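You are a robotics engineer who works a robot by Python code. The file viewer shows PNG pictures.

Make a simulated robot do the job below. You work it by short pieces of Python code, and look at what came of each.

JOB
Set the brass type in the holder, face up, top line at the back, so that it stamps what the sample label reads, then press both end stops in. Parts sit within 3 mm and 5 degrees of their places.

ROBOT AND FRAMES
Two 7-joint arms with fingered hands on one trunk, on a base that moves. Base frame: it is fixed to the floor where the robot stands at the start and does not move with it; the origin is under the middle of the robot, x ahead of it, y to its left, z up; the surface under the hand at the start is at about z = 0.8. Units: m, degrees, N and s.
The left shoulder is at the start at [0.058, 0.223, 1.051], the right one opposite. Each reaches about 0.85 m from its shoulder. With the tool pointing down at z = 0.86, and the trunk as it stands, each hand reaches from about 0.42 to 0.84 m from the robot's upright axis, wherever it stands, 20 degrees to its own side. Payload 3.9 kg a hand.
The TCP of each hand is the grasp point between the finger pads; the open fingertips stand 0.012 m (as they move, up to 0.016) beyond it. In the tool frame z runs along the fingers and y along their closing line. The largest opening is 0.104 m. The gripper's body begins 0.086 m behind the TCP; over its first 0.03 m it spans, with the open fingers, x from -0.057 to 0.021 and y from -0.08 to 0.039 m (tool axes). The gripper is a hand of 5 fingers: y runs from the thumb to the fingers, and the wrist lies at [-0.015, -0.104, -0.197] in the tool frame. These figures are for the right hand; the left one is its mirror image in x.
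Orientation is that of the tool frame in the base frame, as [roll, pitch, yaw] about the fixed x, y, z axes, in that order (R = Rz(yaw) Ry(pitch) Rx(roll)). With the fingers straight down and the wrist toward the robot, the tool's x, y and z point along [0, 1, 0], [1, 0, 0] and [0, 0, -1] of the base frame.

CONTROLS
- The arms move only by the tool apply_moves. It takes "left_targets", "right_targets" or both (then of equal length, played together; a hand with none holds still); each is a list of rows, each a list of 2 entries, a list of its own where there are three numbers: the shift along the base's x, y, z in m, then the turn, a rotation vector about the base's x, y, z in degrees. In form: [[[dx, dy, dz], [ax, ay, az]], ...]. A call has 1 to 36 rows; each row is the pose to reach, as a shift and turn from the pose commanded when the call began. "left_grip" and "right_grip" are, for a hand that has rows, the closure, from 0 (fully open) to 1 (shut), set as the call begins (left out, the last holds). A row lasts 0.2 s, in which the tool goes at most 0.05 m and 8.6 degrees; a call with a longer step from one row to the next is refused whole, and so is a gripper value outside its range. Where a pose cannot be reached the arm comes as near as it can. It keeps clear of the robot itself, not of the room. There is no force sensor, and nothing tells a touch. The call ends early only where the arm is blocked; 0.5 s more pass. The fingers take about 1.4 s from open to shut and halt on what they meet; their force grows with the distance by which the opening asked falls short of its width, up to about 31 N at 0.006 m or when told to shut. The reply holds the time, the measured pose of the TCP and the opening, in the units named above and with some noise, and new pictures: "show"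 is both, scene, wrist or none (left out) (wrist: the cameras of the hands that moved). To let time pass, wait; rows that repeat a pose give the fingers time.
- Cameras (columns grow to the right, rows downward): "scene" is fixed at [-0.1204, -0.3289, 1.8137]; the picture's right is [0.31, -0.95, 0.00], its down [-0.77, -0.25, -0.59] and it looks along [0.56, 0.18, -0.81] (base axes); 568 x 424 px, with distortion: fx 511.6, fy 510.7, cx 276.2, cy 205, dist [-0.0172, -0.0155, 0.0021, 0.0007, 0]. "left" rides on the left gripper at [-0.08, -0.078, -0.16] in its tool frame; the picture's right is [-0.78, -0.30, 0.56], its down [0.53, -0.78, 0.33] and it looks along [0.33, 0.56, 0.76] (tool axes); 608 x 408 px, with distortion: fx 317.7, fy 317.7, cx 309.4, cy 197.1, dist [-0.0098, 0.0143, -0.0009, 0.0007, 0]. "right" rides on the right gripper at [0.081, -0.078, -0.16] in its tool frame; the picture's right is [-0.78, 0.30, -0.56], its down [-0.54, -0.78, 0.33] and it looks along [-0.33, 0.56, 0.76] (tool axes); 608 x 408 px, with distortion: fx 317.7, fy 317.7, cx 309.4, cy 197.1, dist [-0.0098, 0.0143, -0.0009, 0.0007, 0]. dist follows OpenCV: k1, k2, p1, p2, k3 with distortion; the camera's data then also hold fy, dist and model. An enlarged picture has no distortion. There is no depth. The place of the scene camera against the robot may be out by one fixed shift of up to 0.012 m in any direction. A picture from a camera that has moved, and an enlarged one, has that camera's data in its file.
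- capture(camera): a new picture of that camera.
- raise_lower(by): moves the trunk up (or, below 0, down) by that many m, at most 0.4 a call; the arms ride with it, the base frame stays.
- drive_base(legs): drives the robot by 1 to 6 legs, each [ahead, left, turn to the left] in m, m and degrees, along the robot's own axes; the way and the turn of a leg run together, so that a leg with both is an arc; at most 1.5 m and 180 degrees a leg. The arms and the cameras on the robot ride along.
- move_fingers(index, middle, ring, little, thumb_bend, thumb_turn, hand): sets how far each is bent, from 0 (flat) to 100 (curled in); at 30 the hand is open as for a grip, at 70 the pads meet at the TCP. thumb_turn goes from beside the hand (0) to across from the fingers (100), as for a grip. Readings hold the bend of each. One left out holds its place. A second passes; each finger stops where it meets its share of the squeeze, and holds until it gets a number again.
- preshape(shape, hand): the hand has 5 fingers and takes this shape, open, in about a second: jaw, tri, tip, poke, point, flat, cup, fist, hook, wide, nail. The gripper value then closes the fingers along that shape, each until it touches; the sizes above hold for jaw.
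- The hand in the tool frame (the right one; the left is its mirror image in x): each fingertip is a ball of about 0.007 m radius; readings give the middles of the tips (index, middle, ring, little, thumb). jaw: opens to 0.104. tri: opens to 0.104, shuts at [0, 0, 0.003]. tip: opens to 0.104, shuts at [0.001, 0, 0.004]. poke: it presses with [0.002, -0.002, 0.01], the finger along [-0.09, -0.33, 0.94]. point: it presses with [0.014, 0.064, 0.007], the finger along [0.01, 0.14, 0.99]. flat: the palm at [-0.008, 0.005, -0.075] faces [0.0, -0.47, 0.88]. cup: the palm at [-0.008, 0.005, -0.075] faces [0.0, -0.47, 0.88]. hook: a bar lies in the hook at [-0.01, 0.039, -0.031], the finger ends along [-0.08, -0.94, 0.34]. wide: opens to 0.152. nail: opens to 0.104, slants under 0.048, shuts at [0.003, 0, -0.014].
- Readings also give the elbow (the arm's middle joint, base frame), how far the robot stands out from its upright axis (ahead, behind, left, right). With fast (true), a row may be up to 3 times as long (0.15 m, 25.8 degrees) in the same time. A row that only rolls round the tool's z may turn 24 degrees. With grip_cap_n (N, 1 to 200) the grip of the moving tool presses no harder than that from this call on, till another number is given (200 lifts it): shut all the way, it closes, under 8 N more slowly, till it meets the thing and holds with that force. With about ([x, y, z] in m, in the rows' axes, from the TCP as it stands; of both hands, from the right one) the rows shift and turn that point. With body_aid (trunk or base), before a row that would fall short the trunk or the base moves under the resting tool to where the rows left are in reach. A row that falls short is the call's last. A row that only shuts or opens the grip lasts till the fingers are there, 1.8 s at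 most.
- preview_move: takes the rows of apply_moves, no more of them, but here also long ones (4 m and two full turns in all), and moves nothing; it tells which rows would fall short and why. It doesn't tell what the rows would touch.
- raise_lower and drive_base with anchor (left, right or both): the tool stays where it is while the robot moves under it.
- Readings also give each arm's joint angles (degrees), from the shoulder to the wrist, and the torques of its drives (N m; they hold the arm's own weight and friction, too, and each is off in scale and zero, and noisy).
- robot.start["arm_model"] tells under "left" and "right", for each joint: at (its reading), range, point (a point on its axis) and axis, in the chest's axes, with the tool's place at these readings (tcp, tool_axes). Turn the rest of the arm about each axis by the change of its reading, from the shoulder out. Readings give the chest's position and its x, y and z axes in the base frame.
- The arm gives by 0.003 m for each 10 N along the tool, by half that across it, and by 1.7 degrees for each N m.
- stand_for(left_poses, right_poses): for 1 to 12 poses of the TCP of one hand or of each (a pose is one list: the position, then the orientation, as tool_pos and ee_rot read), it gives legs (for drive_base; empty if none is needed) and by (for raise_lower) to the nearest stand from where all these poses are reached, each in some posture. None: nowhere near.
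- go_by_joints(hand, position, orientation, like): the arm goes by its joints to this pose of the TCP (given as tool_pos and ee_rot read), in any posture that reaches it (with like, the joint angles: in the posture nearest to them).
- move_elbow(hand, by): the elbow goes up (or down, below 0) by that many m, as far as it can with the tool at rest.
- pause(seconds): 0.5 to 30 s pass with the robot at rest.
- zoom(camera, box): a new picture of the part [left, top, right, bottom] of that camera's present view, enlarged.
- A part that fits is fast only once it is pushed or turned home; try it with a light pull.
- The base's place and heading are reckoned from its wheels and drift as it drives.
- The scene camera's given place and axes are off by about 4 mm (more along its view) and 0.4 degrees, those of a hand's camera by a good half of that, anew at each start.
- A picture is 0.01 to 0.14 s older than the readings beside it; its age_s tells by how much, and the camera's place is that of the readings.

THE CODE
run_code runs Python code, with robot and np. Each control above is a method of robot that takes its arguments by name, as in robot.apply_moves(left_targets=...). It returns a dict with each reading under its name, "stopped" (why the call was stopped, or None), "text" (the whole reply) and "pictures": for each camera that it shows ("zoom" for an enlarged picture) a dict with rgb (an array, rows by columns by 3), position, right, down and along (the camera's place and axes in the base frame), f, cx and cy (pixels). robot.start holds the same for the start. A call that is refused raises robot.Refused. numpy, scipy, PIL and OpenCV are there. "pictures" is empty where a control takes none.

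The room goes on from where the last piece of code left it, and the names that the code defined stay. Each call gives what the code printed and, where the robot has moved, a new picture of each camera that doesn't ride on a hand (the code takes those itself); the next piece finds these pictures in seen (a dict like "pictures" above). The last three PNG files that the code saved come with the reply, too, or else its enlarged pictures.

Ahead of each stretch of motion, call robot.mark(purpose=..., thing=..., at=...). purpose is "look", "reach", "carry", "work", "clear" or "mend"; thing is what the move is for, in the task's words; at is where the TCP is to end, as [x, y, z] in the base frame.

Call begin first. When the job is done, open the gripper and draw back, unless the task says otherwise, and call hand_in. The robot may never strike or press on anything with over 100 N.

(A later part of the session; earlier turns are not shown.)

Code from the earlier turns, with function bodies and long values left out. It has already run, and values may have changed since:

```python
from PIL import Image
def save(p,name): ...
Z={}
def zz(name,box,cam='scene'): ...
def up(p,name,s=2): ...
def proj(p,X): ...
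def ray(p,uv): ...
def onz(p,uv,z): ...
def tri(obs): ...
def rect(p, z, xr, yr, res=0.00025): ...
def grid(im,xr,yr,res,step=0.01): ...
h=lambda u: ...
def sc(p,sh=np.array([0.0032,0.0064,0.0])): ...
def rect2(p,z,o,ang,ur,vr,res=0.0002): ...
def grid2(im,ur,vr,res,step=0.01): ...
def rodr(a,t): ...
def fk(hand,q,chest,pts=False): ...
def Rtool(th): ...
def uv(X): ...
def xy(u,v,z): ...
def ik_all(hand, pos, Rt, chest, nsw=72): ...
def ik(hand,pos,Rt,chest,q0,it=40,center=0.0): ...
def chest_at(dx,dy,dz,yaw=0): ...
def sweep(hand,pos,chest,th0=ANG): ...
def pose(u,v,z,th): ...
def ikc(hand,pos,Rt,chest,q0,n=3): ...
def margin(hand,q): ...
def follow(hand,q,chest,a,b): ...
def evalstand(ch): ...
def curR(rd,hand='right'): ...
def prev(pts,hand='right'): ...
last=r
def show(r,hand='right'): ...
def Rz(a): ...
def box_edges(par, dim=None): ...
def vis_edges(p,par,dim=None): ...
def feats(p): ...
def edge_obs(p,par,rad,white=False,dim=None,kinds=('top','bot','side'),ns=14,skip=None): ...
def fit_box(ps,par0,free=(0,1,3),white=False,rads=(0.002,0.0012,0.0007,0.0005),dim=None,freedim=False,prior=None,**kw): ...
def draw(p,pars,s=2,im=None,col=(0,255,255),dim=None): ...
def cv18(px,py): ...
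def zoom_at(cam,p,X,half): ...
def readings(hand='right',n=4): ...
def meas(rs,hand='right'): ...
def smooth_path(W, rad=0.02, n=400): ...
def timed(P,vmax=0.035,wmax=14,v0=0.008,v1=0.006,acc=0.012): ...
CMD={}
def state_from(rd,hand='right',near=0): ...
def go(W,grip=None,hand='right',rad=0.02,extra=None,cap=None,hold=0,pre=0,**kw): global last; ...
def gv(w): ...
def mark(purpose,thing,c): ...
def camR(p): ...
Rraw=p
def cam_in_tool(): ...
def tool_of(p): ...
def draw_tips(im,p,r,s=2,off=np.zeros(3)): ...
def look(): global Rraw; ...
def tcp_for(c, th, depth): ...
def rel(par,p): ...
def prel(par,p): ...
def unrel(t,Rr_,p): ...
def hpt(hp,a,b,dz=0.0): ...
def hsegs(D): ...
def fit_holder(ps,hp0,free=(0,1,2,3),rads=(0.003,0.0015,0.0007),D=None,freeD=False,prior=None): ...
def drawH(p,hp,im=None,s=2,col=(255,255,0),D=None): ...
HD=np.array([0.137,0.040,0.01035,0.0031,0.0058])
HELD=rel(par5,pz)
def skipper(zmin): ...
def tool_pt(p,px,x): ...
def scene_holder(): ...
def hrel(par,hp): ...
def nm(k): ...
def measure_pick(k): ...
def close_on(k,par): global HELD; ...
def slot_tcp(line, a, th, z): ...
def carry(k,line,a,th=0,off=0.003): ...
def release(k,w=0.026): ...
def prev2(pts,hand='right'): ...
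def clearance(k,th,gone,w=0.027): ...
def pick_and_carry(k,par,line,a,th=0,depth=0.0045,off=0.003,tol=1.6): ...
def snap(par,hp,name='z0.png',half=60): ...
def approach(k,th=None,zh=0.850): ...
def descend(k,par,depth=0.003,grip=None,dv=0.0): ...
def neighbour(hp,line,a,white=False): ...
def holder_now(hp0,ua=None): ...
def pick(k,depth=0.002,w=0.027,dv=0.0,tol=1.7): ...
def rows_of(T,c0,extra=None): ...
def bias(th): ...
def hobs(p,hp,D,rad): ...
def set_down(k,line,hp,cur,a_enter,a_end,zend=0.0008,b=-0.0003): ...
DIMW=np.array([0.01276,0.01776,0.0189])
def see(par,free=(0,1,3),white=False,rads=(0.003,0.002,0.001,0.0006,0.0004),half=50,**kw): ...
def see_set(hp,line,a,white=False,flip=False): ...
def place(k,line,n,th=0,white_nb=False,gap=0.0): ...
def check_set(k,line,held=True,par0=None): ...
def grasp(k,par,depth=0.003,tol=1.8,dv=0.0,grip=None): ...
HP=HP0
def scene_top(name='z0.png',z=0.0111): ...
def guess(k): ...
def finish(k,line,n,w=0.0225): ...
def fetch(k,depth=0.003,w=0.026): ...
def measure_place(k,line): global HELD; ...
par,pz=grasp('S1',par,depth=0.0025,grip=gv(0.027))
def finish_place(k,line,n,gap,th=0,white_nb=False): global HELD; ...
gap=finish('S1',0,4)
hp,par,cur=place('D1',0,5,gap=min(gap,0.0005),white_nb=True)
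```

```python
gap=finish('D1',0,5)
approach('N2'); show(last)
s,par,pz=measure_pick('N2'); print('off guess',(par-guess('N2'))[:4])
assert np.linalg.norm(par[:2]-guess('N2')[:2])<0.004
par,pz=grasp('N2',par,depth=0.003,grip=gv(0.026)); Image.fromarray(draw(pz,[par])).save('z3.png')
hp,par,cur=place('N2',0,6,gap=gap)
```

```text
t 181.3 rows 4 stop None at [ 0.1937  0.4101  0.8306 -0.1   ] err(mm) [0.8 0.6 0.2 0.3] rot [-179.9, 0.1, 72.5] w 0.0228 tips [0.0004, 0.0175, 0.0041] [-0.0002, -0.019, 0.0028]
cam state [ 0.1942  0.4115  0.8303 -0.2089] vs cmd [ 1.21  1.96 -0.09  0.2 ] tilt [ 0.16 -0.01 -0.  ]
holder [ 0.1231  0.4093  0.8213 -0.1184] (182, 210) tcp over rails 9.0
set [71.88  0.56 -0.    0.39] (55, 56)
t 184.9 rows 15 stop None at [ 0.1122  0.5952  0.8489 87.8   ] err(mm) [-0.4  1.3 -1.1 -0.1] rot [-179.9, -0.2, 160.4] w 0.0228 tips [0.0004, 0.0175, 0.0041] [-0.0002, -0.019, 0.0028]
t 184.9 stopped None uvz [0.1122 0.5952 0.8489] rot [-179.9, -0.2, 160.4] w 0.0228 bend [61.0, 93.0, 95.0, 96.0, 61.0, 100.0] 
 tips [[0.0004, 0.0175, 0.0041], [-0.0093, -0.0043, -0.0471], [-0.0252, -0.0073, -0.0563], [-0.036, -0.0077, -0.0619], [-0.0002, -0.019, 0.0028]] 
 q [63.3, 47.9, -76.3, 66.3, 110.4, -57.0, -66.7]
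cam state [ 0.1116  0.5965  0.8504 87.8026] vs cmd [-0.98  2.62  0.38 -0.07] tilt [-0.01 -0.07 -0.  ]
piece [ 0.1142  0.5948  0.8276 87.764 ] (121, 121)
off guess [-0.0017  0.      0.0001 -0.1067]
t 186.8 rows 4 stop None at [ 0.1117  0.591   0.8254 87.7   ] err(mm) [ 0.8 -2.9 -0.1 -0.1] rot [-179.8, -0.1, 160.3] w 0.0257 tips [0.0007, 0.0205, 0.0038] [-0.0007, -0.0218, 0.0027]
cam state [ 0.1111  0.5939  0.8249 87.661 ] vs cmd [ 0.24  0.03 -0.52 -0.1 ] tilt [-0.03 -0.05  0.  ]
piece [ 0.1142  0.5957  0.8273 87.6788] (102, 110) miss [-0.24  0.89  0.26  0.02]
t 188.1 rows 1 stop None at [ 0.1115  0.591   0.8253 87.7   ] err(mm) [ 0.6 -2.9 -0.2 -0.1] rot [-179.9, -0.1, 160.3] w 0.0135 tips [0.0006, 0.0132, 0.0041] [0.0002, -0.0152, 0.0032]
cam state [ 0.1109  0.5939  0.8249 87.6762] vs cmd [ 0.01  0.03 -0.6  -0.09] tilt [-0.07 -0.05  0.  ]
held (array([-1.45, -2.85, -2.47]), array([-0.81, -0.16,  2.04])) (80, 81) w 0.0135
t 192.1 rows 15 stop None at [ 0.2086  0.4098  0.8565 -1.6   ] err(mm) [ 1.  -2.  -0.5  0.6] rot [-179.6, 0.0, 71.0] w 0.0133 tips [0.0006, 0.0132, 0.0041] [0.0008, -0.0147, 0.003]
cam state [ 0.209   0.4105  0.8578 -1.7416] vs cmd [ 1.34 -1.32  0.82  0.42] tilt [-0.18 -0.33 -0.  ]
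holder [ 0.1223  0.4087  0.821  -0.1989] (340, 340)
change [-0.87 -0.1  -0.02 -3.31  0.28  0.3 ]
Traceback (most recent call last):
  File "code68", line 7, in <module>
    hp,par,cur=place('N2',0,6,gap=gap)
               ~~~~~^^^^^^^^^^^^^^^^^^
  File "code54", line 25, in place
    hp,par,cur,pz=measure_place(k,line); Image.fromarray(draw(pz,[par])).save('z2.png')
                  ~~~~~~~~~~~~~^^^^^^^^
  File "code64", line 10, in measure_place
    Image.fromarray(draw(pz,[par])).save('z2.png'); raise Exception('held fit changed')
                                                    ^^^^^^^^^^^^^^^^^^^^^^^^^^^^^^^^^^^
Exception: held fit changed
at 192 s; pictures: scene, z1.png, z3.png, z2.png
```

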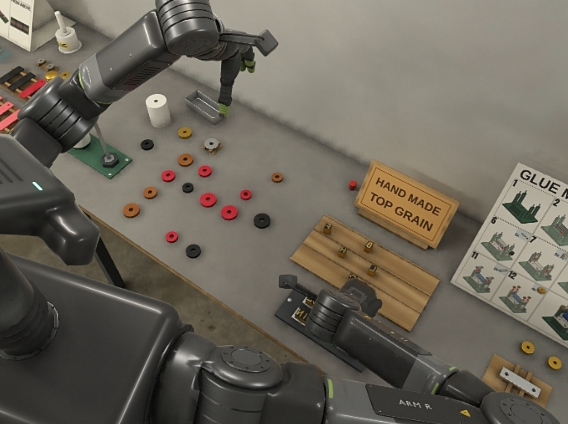

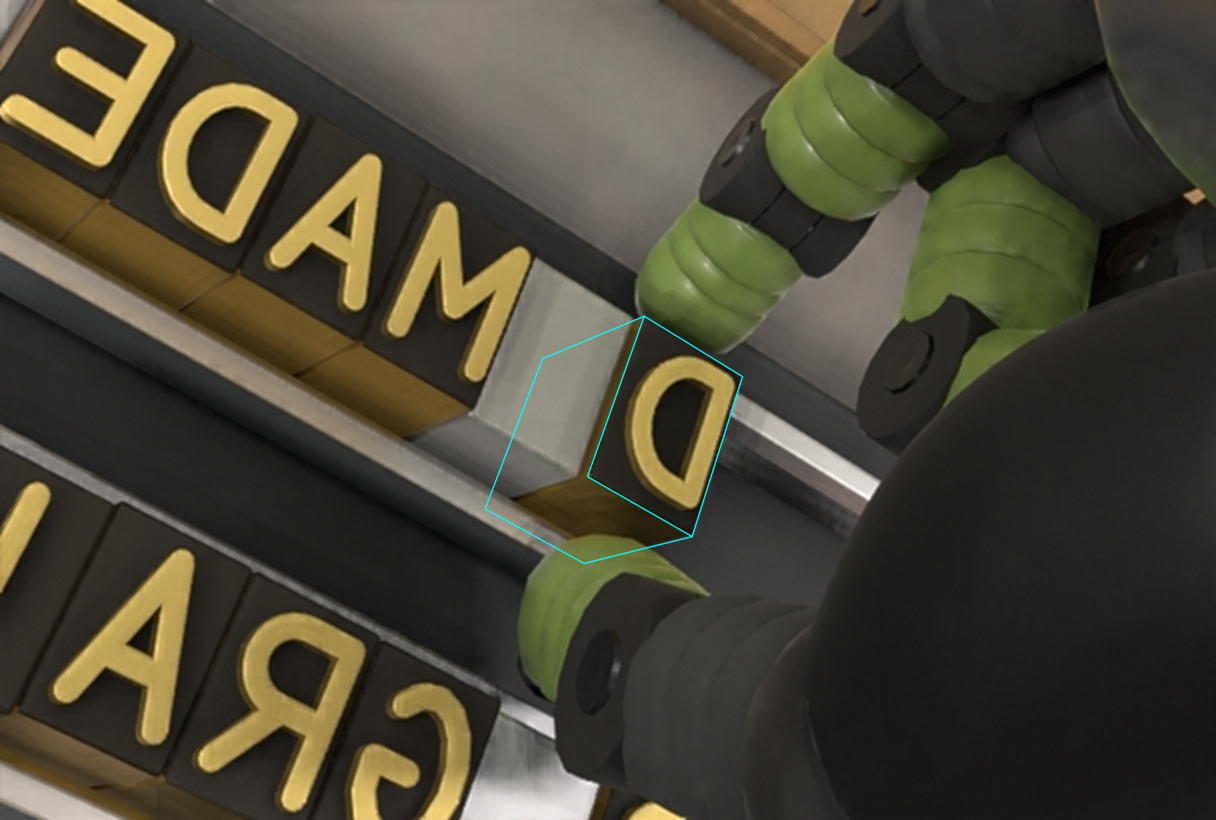

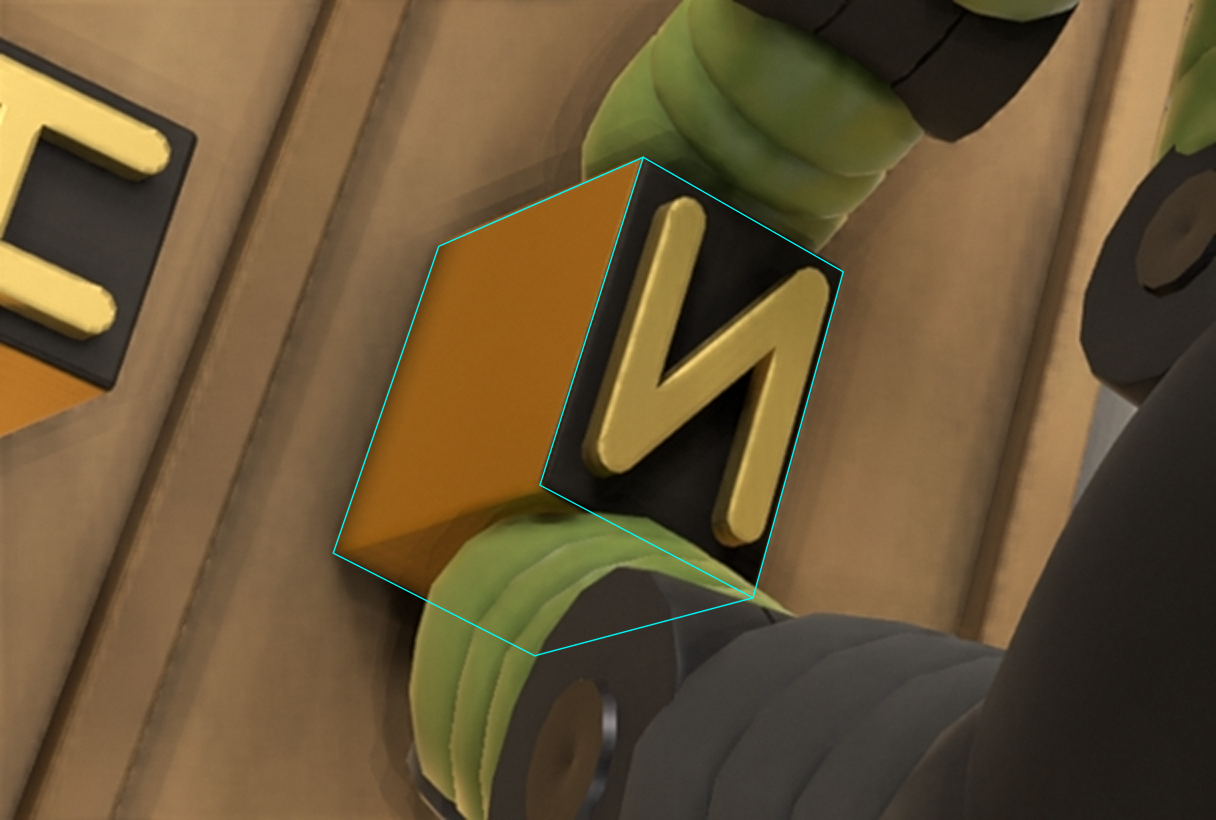

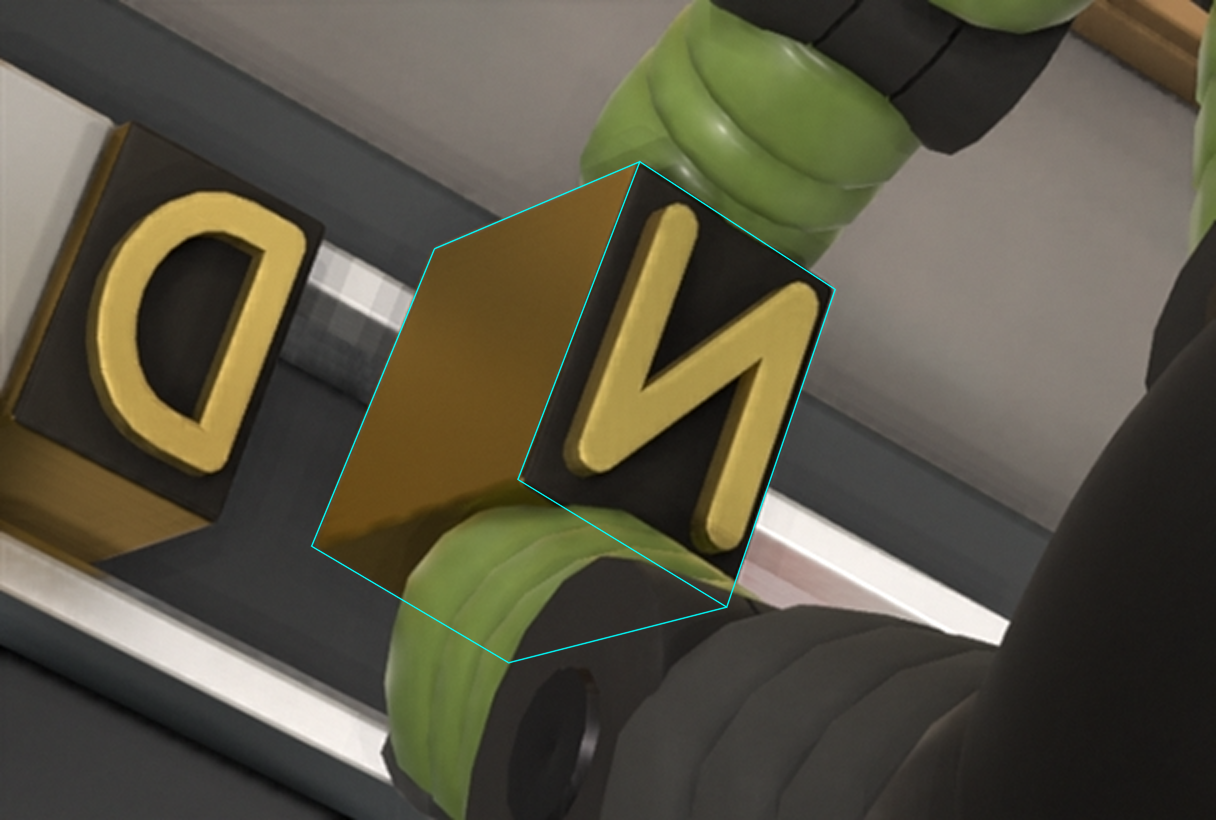

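```python
finish_place('N2',0,6,gap)
```

```text
(array([-0.58, -3.01, -2.46]), array([-0.39,  0.16, -1.27])) (73, 73) [87.1358 -1.0689 28.1383 -2.8068]
neighbour [71.69  0.59 -0.    0.58] (65, 66)
t 193.7 rows 7 stop None at [0.206  0.4129 0.8283 0.8   ] err(mm) [ 0.   0.8 -1.4 -0.3] rot [-179.8, -0.1, 73.4] w 0.0132 tips [0.001, 0.0125, 0.0039] [0.0008, -0.0147, 0.003]
cam state [0.2058 0.4133 0.8295 0.7135] vs cmd [-0.17  1.28 -0.12 -0.35] tilt [-0.11  0.02 -0.  ]
holder [ 0.1218  0.4096  0.8204 -0.2623] (250, 259) tcp over rails 9.1
held, in holder (unbiased) [83.92  0.5   1.58 -0.29]
at 194 s; pictures: scene, z0.png
```

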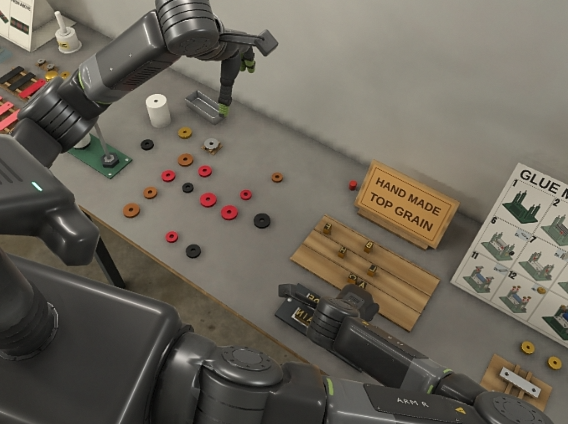

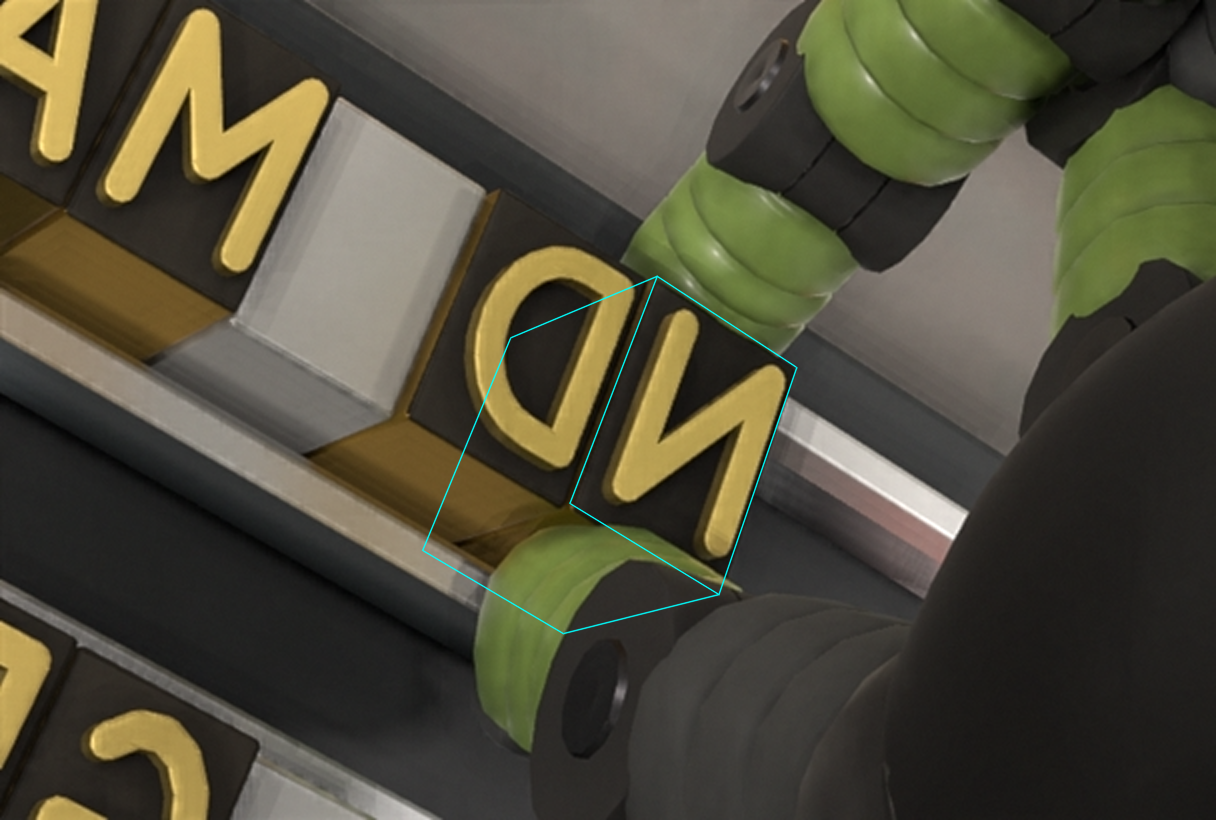

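```python
def measure_place(k,line):
    global HELD
    s,R,tilt=look(); CMD['right']=s.copy()
    hp,info,zs=holder_now(HP); print('holder',hp,info[:2])
    p0=unrel(*HELD,Rraw)
    par,info,pz=see(p0,free=(0,1,2,3,4,5),white=k[0]=='S',rads=(0.001,0.0007,0.0005,0.0004),prior=[0.4,0.4,2,0.3,0.7,0.5])
    print('change',((par-p0)*[1e3,1e3,1e3,1,1,1]).round(2))
    if np.abs(par-p0)[:2].max()>0.0012 or np.abs(par-p0)[4:].max()>2.5 or info[0]<info[1]-4:
        Image.fromarray(draw(pz,[par])).save('z2.png'); raise Exception('held fit changed')
    HELD=rel(par,pz); cur=hrel(par,hp); cur[1]+=line*HD[1]
    print('held',prel(par,pz),info,'tilt',par[4:].round(1),'in holder',(cur*[1e3,1e3,1e3,1]).round(2))
    return hp,par,cur,pz
gap=finish('N2',0,6)
fetch('A1')
hp,par,cur=place('A1',0,7,gap=gap)
```

```text
t 195.6 rows 4 stop None at [0.2044 0.4124 0.8282 1.    ] err(mm) [-1.9 -0.  -2.1 -0.1] rot [-179.9, -0.1, 73.6] w 0.0214 tips [-0.0001, 0.0176, 0.0043] [0.0017, -0.0186, 0.0032]
cam state [0.2045 0.414  0.8303 0.8658] vs cmd [-1.89  1.56  0.07 -0.2 ] tilt [-0.18  0.05 -0.  ]
holder [ 0.1215  0.41    0.8218 -0.2071] (202, 225) tcp over rails 8.5
set [84.61  0.61 -0.    0.43] (58, 58)
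t 197.5 rows 7 stop None at [0.2013 0.5046 0.8489 2.4   ] err(mm) [ 0.7 -0.3 -1.1 -0.5] rot [-179.8, 0.2, 75.0] w 0.0214 tips [-0.0001, 0.0176, 0.0043] [0.0017, -0.0186, 0.0032]
cam state [0.2012 0.5056 0.8491 2.319 ] vs cmd [ 0.56  0.7  -0.94 -0.54] tilt [ 0.07 -0.17  0.  ]
piece [0.2015 0.5017 0.8273 3.0961] (109, 109)
off guess [-0.0003  0.     -0.0002  0.2383]
t 198.7 rows 4 stop None at [0.1998 0.5051 0.8259 3.5   ] err(mm) [-0.5  0.2  0.7  0.4] rot [-179.8, 0.2, 76.1] w 0.0247 tips [-0.0006, 0.0199, 0.0035] [0.0006, -0.0201, 0.0032]
cam state [0.1994 0.5056 0.8265 3.3266] vs cmd [-1.    0.67  1.35  0.23] tilt [-0.03 -0.13  0.  ]
piece [0.2016 0.5017 0.8276 3.1779] (109, 109) miss [ 1.05 -0.63 -1.02 -0.15]
t 200.0 rows 1 stop None at [0.2003 0.505  0.8259 3.4   ] err(mm) [-0.1  0.1  0.7  0.3] rot [-179.8, 0.2, 76.0] w 0.0139 tips [0.0011, 0.0129, 0.0045] [0.0, -0.0148, 0.0028]
cam state [0.1997 0.5054 0.8265 3.3088] vs cmd [-0.63  0.52  1.29  0.21] tilt [ 0.   -0.14  0.  ]
held (array([-2.04, -2.07, -1.43]), array([-1.55,  0.28,  1.8 ])) (74, 75) w 0.0139
t 201.9 rows 7 stop None at [ 0.2183  0.409   0.858  -1.9   ] err(mm) [-1.5 -2.   1.   0. ] rot [-179.7, 0.0, 70.7] w 0.0132 tips [0.0011, 0.0129, 0.0045] [0.0, -0.0148, 0.0028]
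cam state [ 0.2196  0.4103  0.8579 -1.8547] vs cmd [-0.17 -0.71  0.93  0.08] tilt [-0.05 -0.23  0.  ]
holder [ 0.1232  0.4093  0.8213 -0.2546] (311, 315)
change [-0.14 -0.08 -0.01 -1.12  0.5  -0.2 ]
held (array([-1.91, -2.16, -1.42]), array([-1.04,  0.08,  0.68])) (75, 75) tilt [-1.3  0.1] in holder [98.16 -1.01 26.97 -0.92]
neighbour [84.55  0.61 -0.    0.45] (63, 65)
t 203.6 rows 7 stop None at [ 0.2175  0.4124  0.8293 -1.    ] err(mm) [-1.   0.6 -0.6 -0.1] rot [-179.6, -0.1, 71.6] w 0.0133 tips [0.0011, 0.0129, 0.0045] [0.0, -0.0148, 0.0028]
cam state [ 0.2174  0.4124  0.8288 -1.0865] vs cmd [-1.14  0.6  -1.05 -0.15] tilt [-0.17 -0.19 -0.  ]
holder [ 0.1217  0.4094  0.8197 -0.268 ] (249, 252) tcp over rails 9.1
held, in holder (unbiased) [96.85  0.51  0.58 -0.14]
at 204 s; pictures: scene, z1.png, z2.png, z0.png
```

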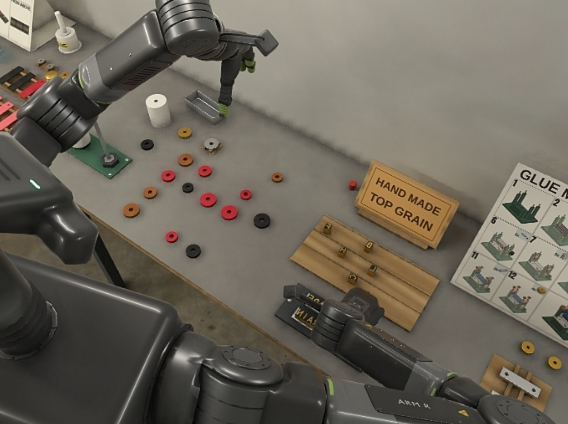

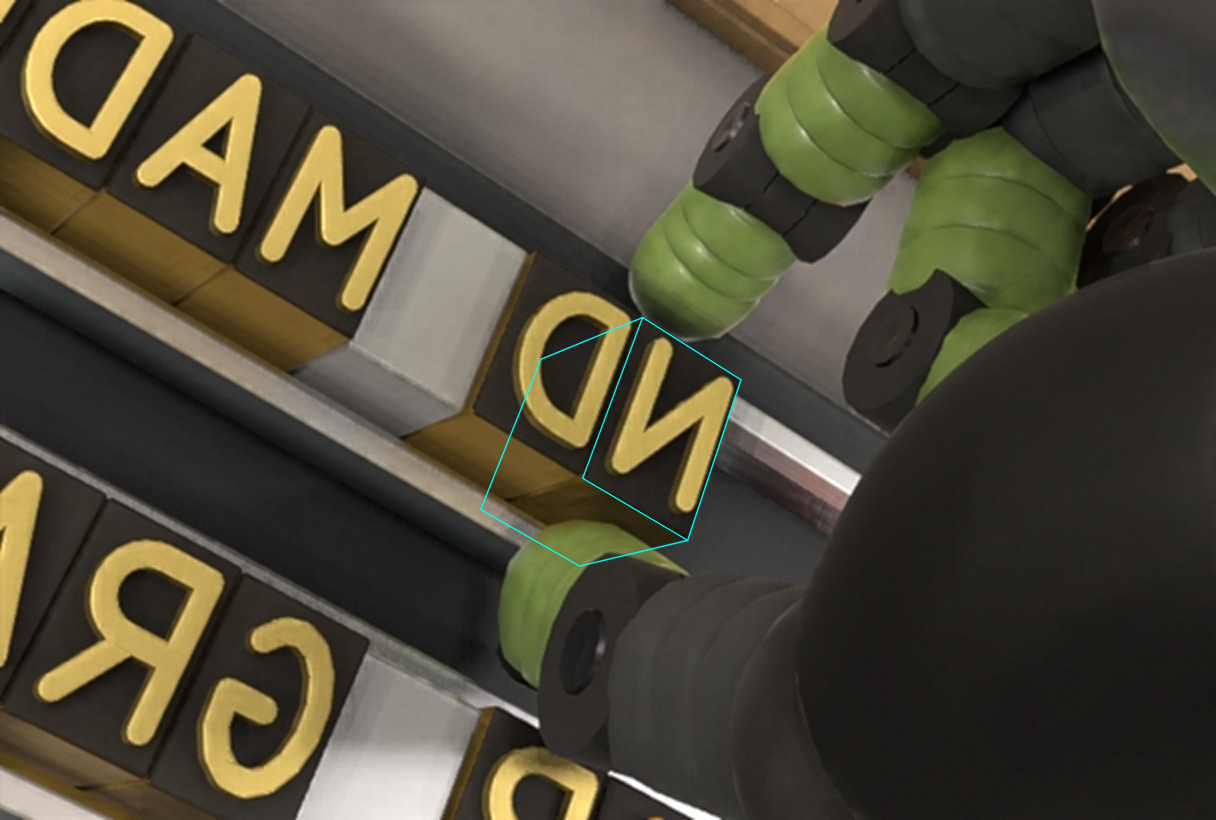

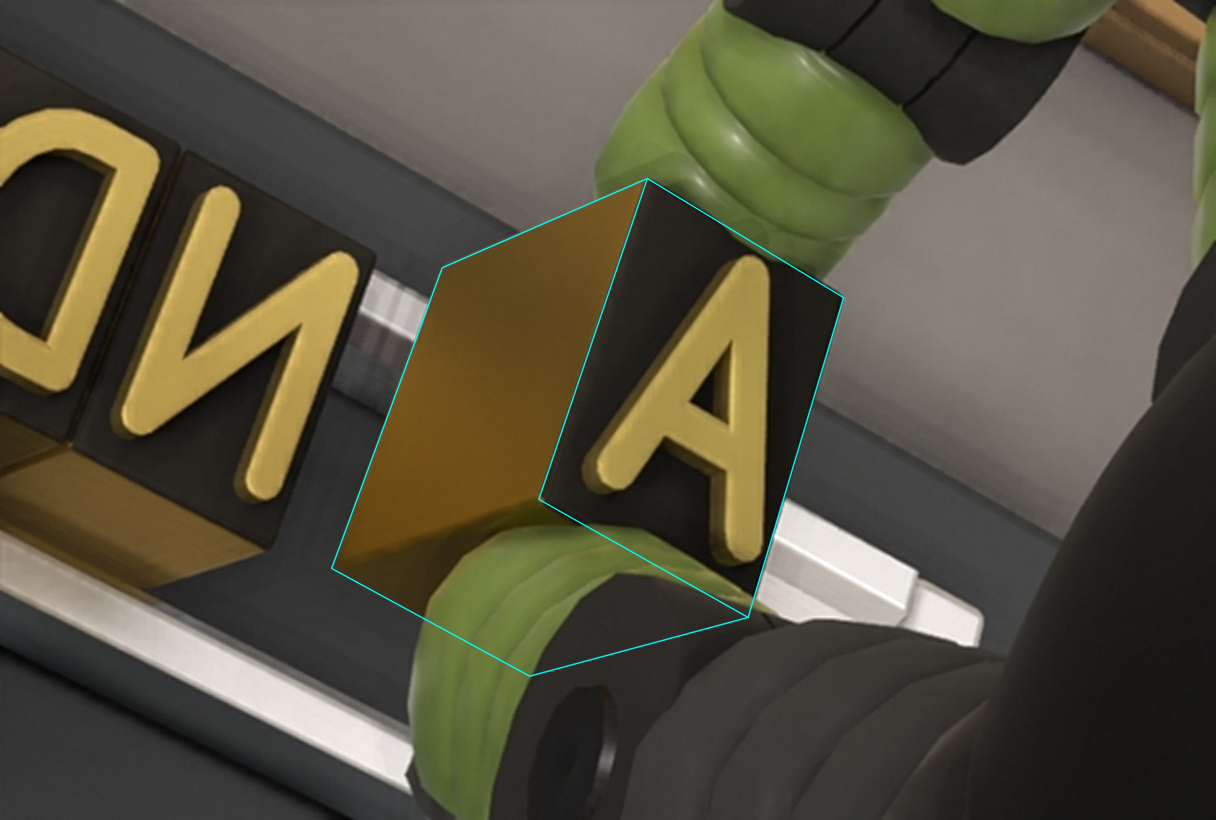

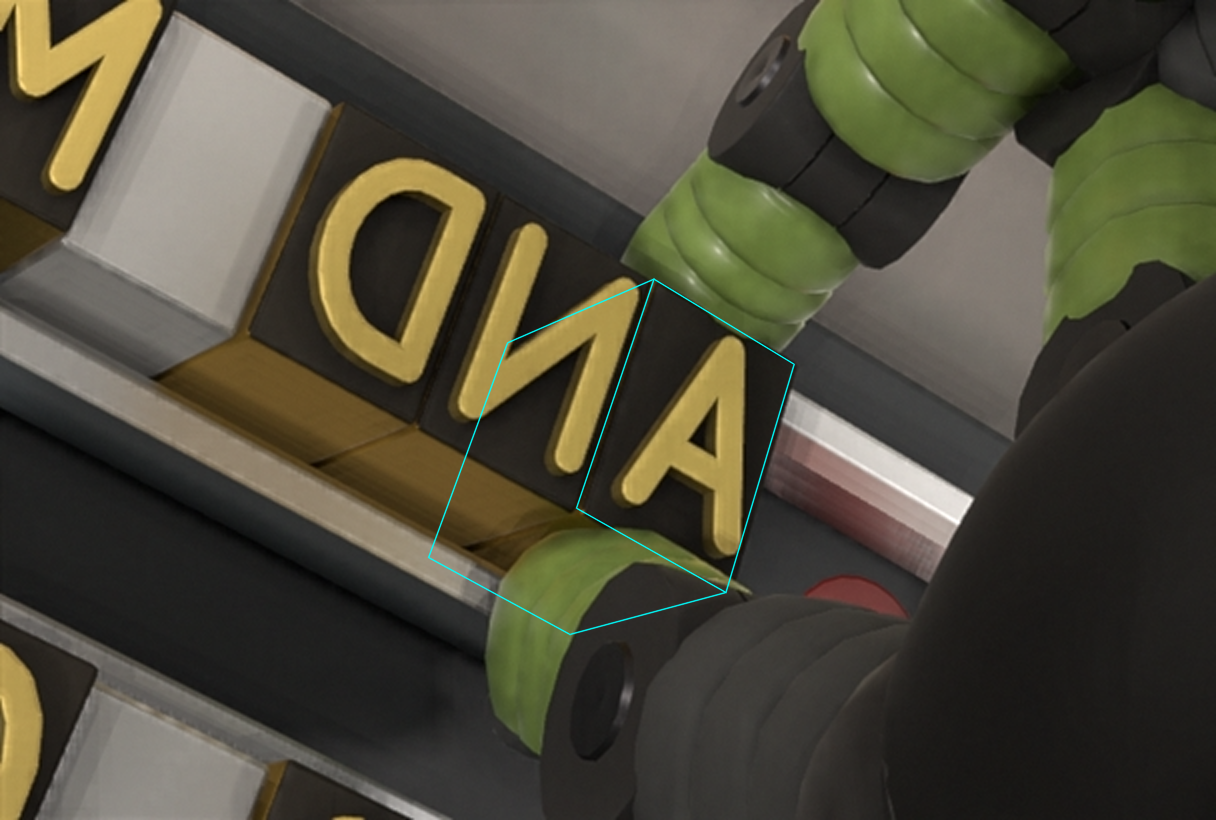

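```python
gap=finish('A1',0,7)
fetch('H')
hp,par,cur=place('H',0,8,gap=gap)
```

```text
t 205.6 rows 4 stop None at [ 0.217   0.4136  0.8297 -1.    ] err(mm) [-1.9  1.4 -0.8 -0.1] rot [-179.7, -0.1, 71.6] w 0.0221 tips [-0.0002, 0.0181, 0.0037] [-0.0009, -0.0201, 0.0036]
cam state [ 0.2176  0.4144  0.8317 -1.0717] vs cmd [-1.32  2.18  1.17 -0.14] tilt [-0.23 -0.26 -0.  ]
holder [ 0.1223  0.4107  0.822  -0.2204] (197, 223) tcp over rails 9.6
set [97.5   0.51 -0.    0.39] (47, 49)
t 207.8 rows 9 stop None at [0.1201 0.5563 0.8501 2.1   ] err(mm) [-1.5  0.4  0.1 -0.1] rot [-179.9, 0.1, 74.7] w 0.0221 tips [-0.0002, 0.0181, 0.0037] [-0.0009, -0.0201, 0.0036]
cam state [0.1211 0.5576 0.8501 2.2838] vs cmd [-0.54  1.75  0.1   0.12] tilt [ 0.03 -0.05  0.  ]
piece [0.1237 0.5533 0.8276 2.6129] (106, 107)
off guess [0.0009 0.0008 0.0001 0.4534]
t 209.0 rows 4 stop None at [0.122  0.555  0.8249 2.7   ] err(mm) [-0.5 -1.6 -0.6  0.1] rot [-179.9, 0.0, 75.3] w 0.0246 tips [0.0002, 0.0201, 0.0042] [-0.0005, -0.0204, 0.003]
cam state [0.1232 0.5566 0.8257 2.7003] vs cmd [ 0.64 -0.02  0.15  0.09] tilt [ 0.02 -0.06  0.  ]
piece [0.1242 0.5535 0.8276 2.5844] (111, 111) miss [-0.08  0.15 -0.18 -0.12]
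t 210.3 rows 1 stop None at [0.1222 0.5549 0.825  2.7   ] err(mm) [-0.3 -1.6 -0.5  0.1] rot [-179.9, 0.1, 75.3] w 0.0142 tips [0.0011, 0.0117, 0.0043] [0.0, -0.0153, 0.0029]
cam state [0.1233 0.5565 0.8258 2.6822] vs cmd [ 0.82 -0.05  0.29  0.07] tilt [ 0.04 -0.04  0.  ]
held (array([-0.6 , -3.01, -2.  ]), array([-0.44, -0.36,  1.86])) (79, 79) w 0.0142
t 212.6 rows 9 stop None at [ 0.2315  0.409   0.8569 -1.9   ] err(mm) [-2.6 -2.8 -0.1  0.1] rot [-179.8, -0.1, 70.7] w 0.0141 tips [0.0011, 0.0117, 0.0043] [0.0, -0.0153, 0.0029]
cam state [ 0.2332  0.4109  0.8585 -1.9224] vs cmd [-0.9  -0.92  1.46  0.07] tilt [-0.17 -0.03 -0.  ]
holder [ 0.1225  0.4096  0.8217 -0.1515] (306, 310)
change [-0.05 -0.11 -0.01 -0.23  0.31 -0.07]
held (array([-0.55, -3.12, -2.  ]), array([-0.13, -0.42,  1.63])) (76, 77) tilt [-0.2 -0.3] in holder [111.19  -1.52  27.63  -0.14]
neighbour [97.51  0.63 -0.    0.31] (63, 65)
t 214.1 rows 7 stop None at [ 0.2334  0.4118  0.8295 -2.    ] err(mm) [ 1.3 -1.1 -0.8 -0.2] rot [-180.0, 0.0, 70.6] w 0.0116 tips [0.0011, 0.0117, 0.0043] [0.0018, -0.0143, 0.0032]
cam state [ 0.2331  0.4145  0.8292 -1.8728] vs cmd [ 1.03  1.5  -1.11 -0.09] tilt [-0.02  0.07  0.  ]
holder [ 0.1223  0.4108  0.82   -0.1094] (224, 240) tcp over rails 9.2
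held, in holder (unbiased) [110.77   0.23   1.19  -0.13]
at 214 s; pictures: scene, z1.png, z2.png, z0.png
```

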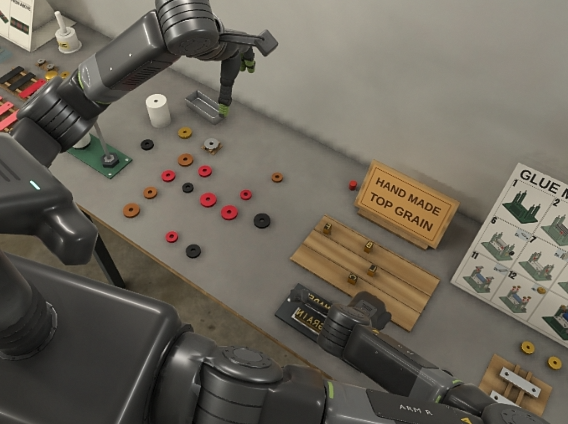

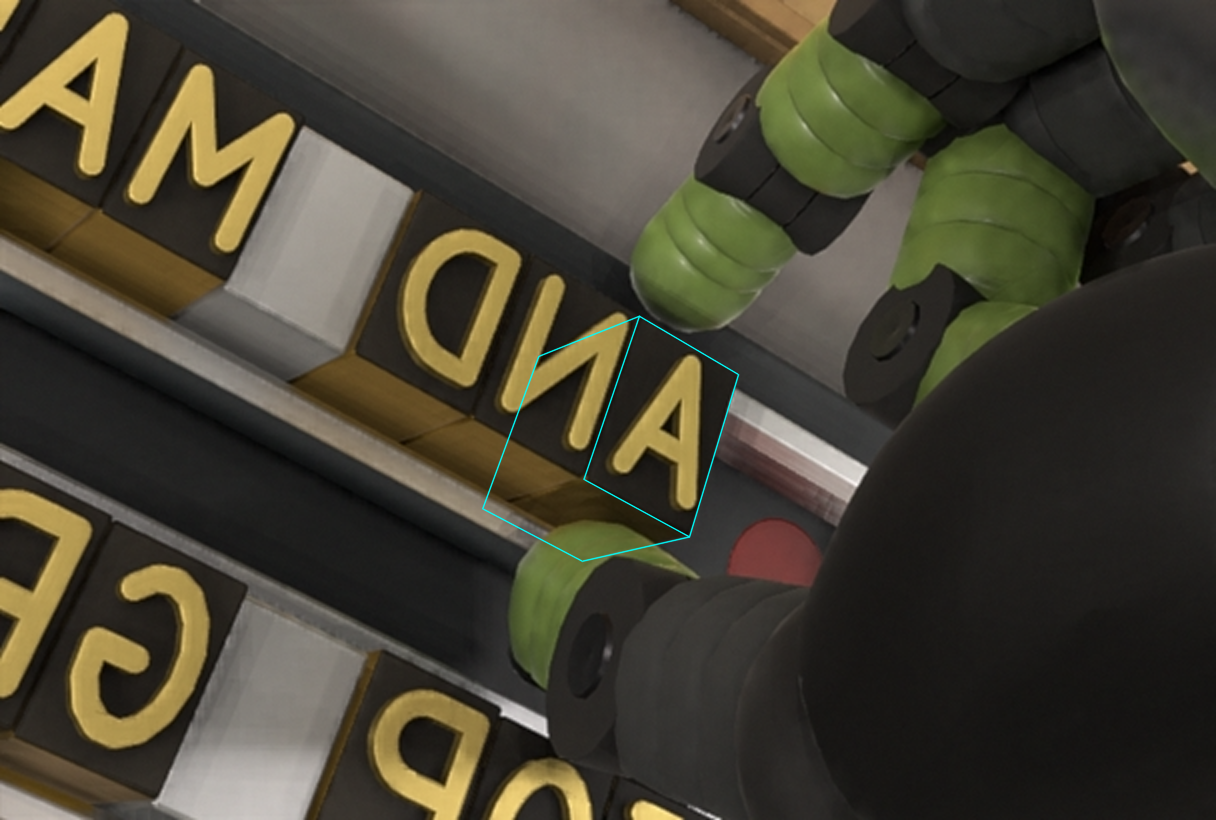

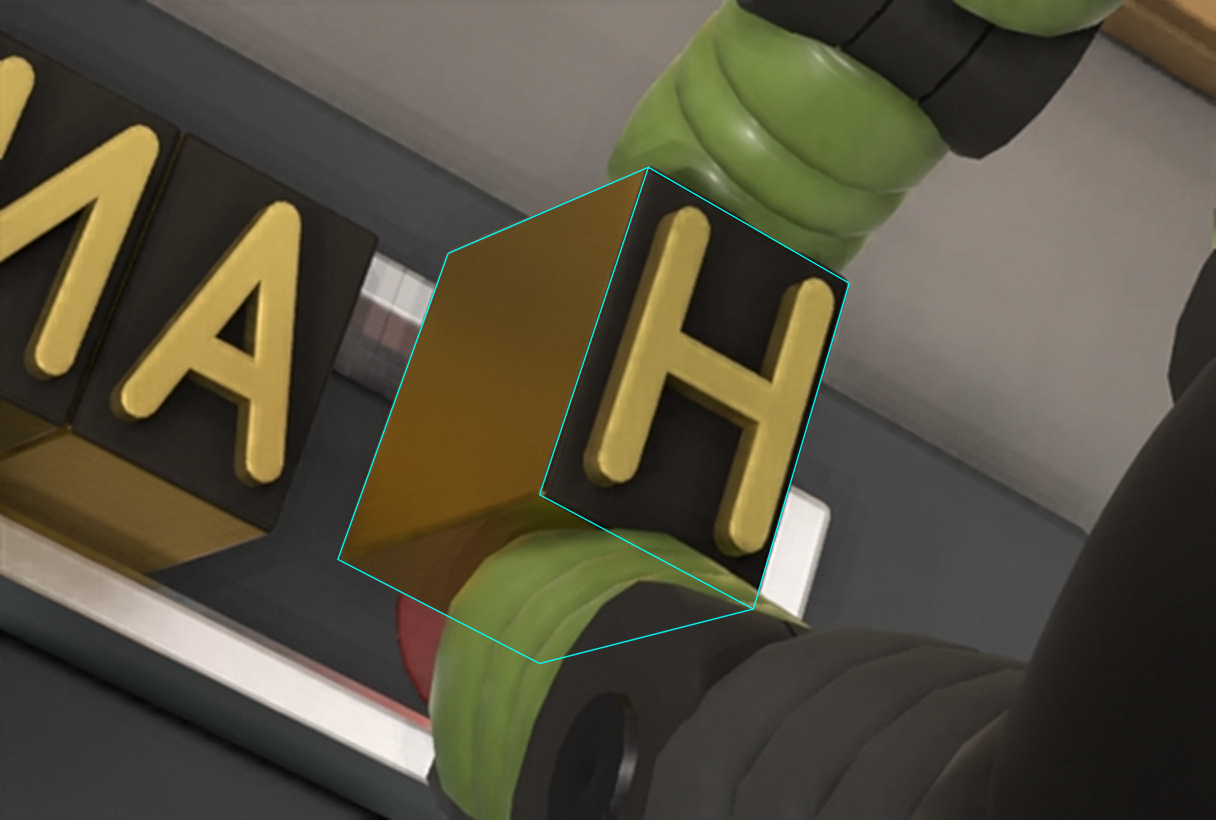

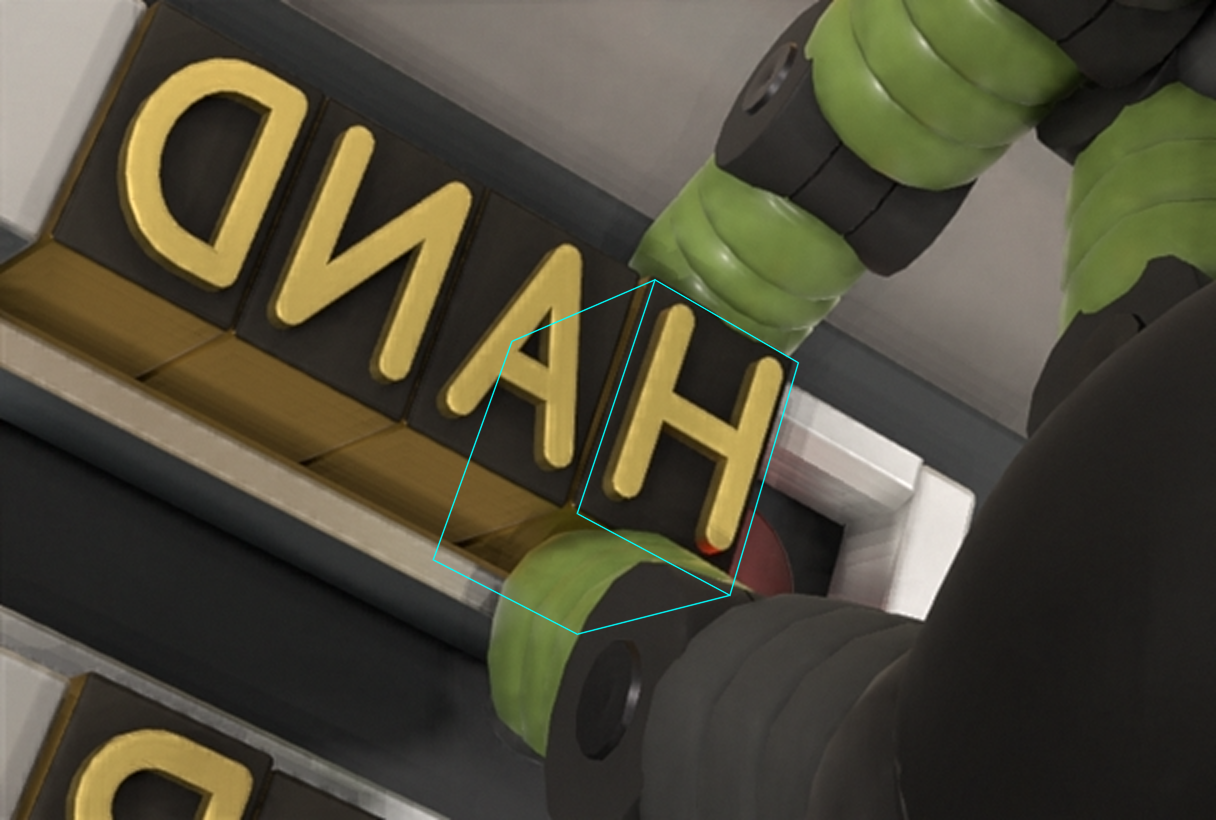

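```python
gap=finish('H',0,8)
# peg 1 from the start pictures (hand cameras), label's left edge from the scene camera
Sraw=sc(robot.capture(camera='scene')['pictures']['scene'])
a=sc(zoom_at('scene',Sraw,xy(0.07,0.73,0.85),50)); Z['lab']=a; up(a,'z0.png')
X,res=tri([(Z['p1l'],(299,604-421)),(Z['p1r'],(881-568,589-421))]); print('peg top',uv(X),res)
X,res=tri([(Z['p1l'],(299,604-421)),(sc(Z['p1']),(270,187))]); print('peg top',uv(X),res)
c=proj(Rraw,xy(0.06,0.73,0.85)); print(c); up(Rraw,'z2.png')
```

```text
t 216.0 rows 4 stop None at [ 0.2332  0.4128  0.8285 -1.9   ] err(mm) [ 0.7 -0.5 -2.4 -0.1] rot [-179.8, -0.1, 70.7] w 0.0215 tips [0.0002, 0.0187, 0.0043] [-0.0001, -0.0196, 0.003]
cam state [ 0.2313  0.4133  0.829  -1.8406] vs cmd [-1.25 -0.03 -1.92 -0.06] tilt [-0.16  0.01 -0.  ]
holder [ 0.1214  0.4094  0.8205 -0.0886] (189, 213) tcp over rails 8.5
set [110.59   0.48  -0.    -0.33] (51, 58)
peg top [0.0425 0.7401 0.8191] [np.float64(0.0015615466869908401), np.float64(0.0015615466869908564)]
peg top [0.0425 0.7396 0.8199] [np.float64(0.0014401923512750154), np.float64(0.0014401923512750794)]
[ 264.6392 -148.3398]
at 216 s; pictures: scene, z1.png, z0.png, z2.png
```

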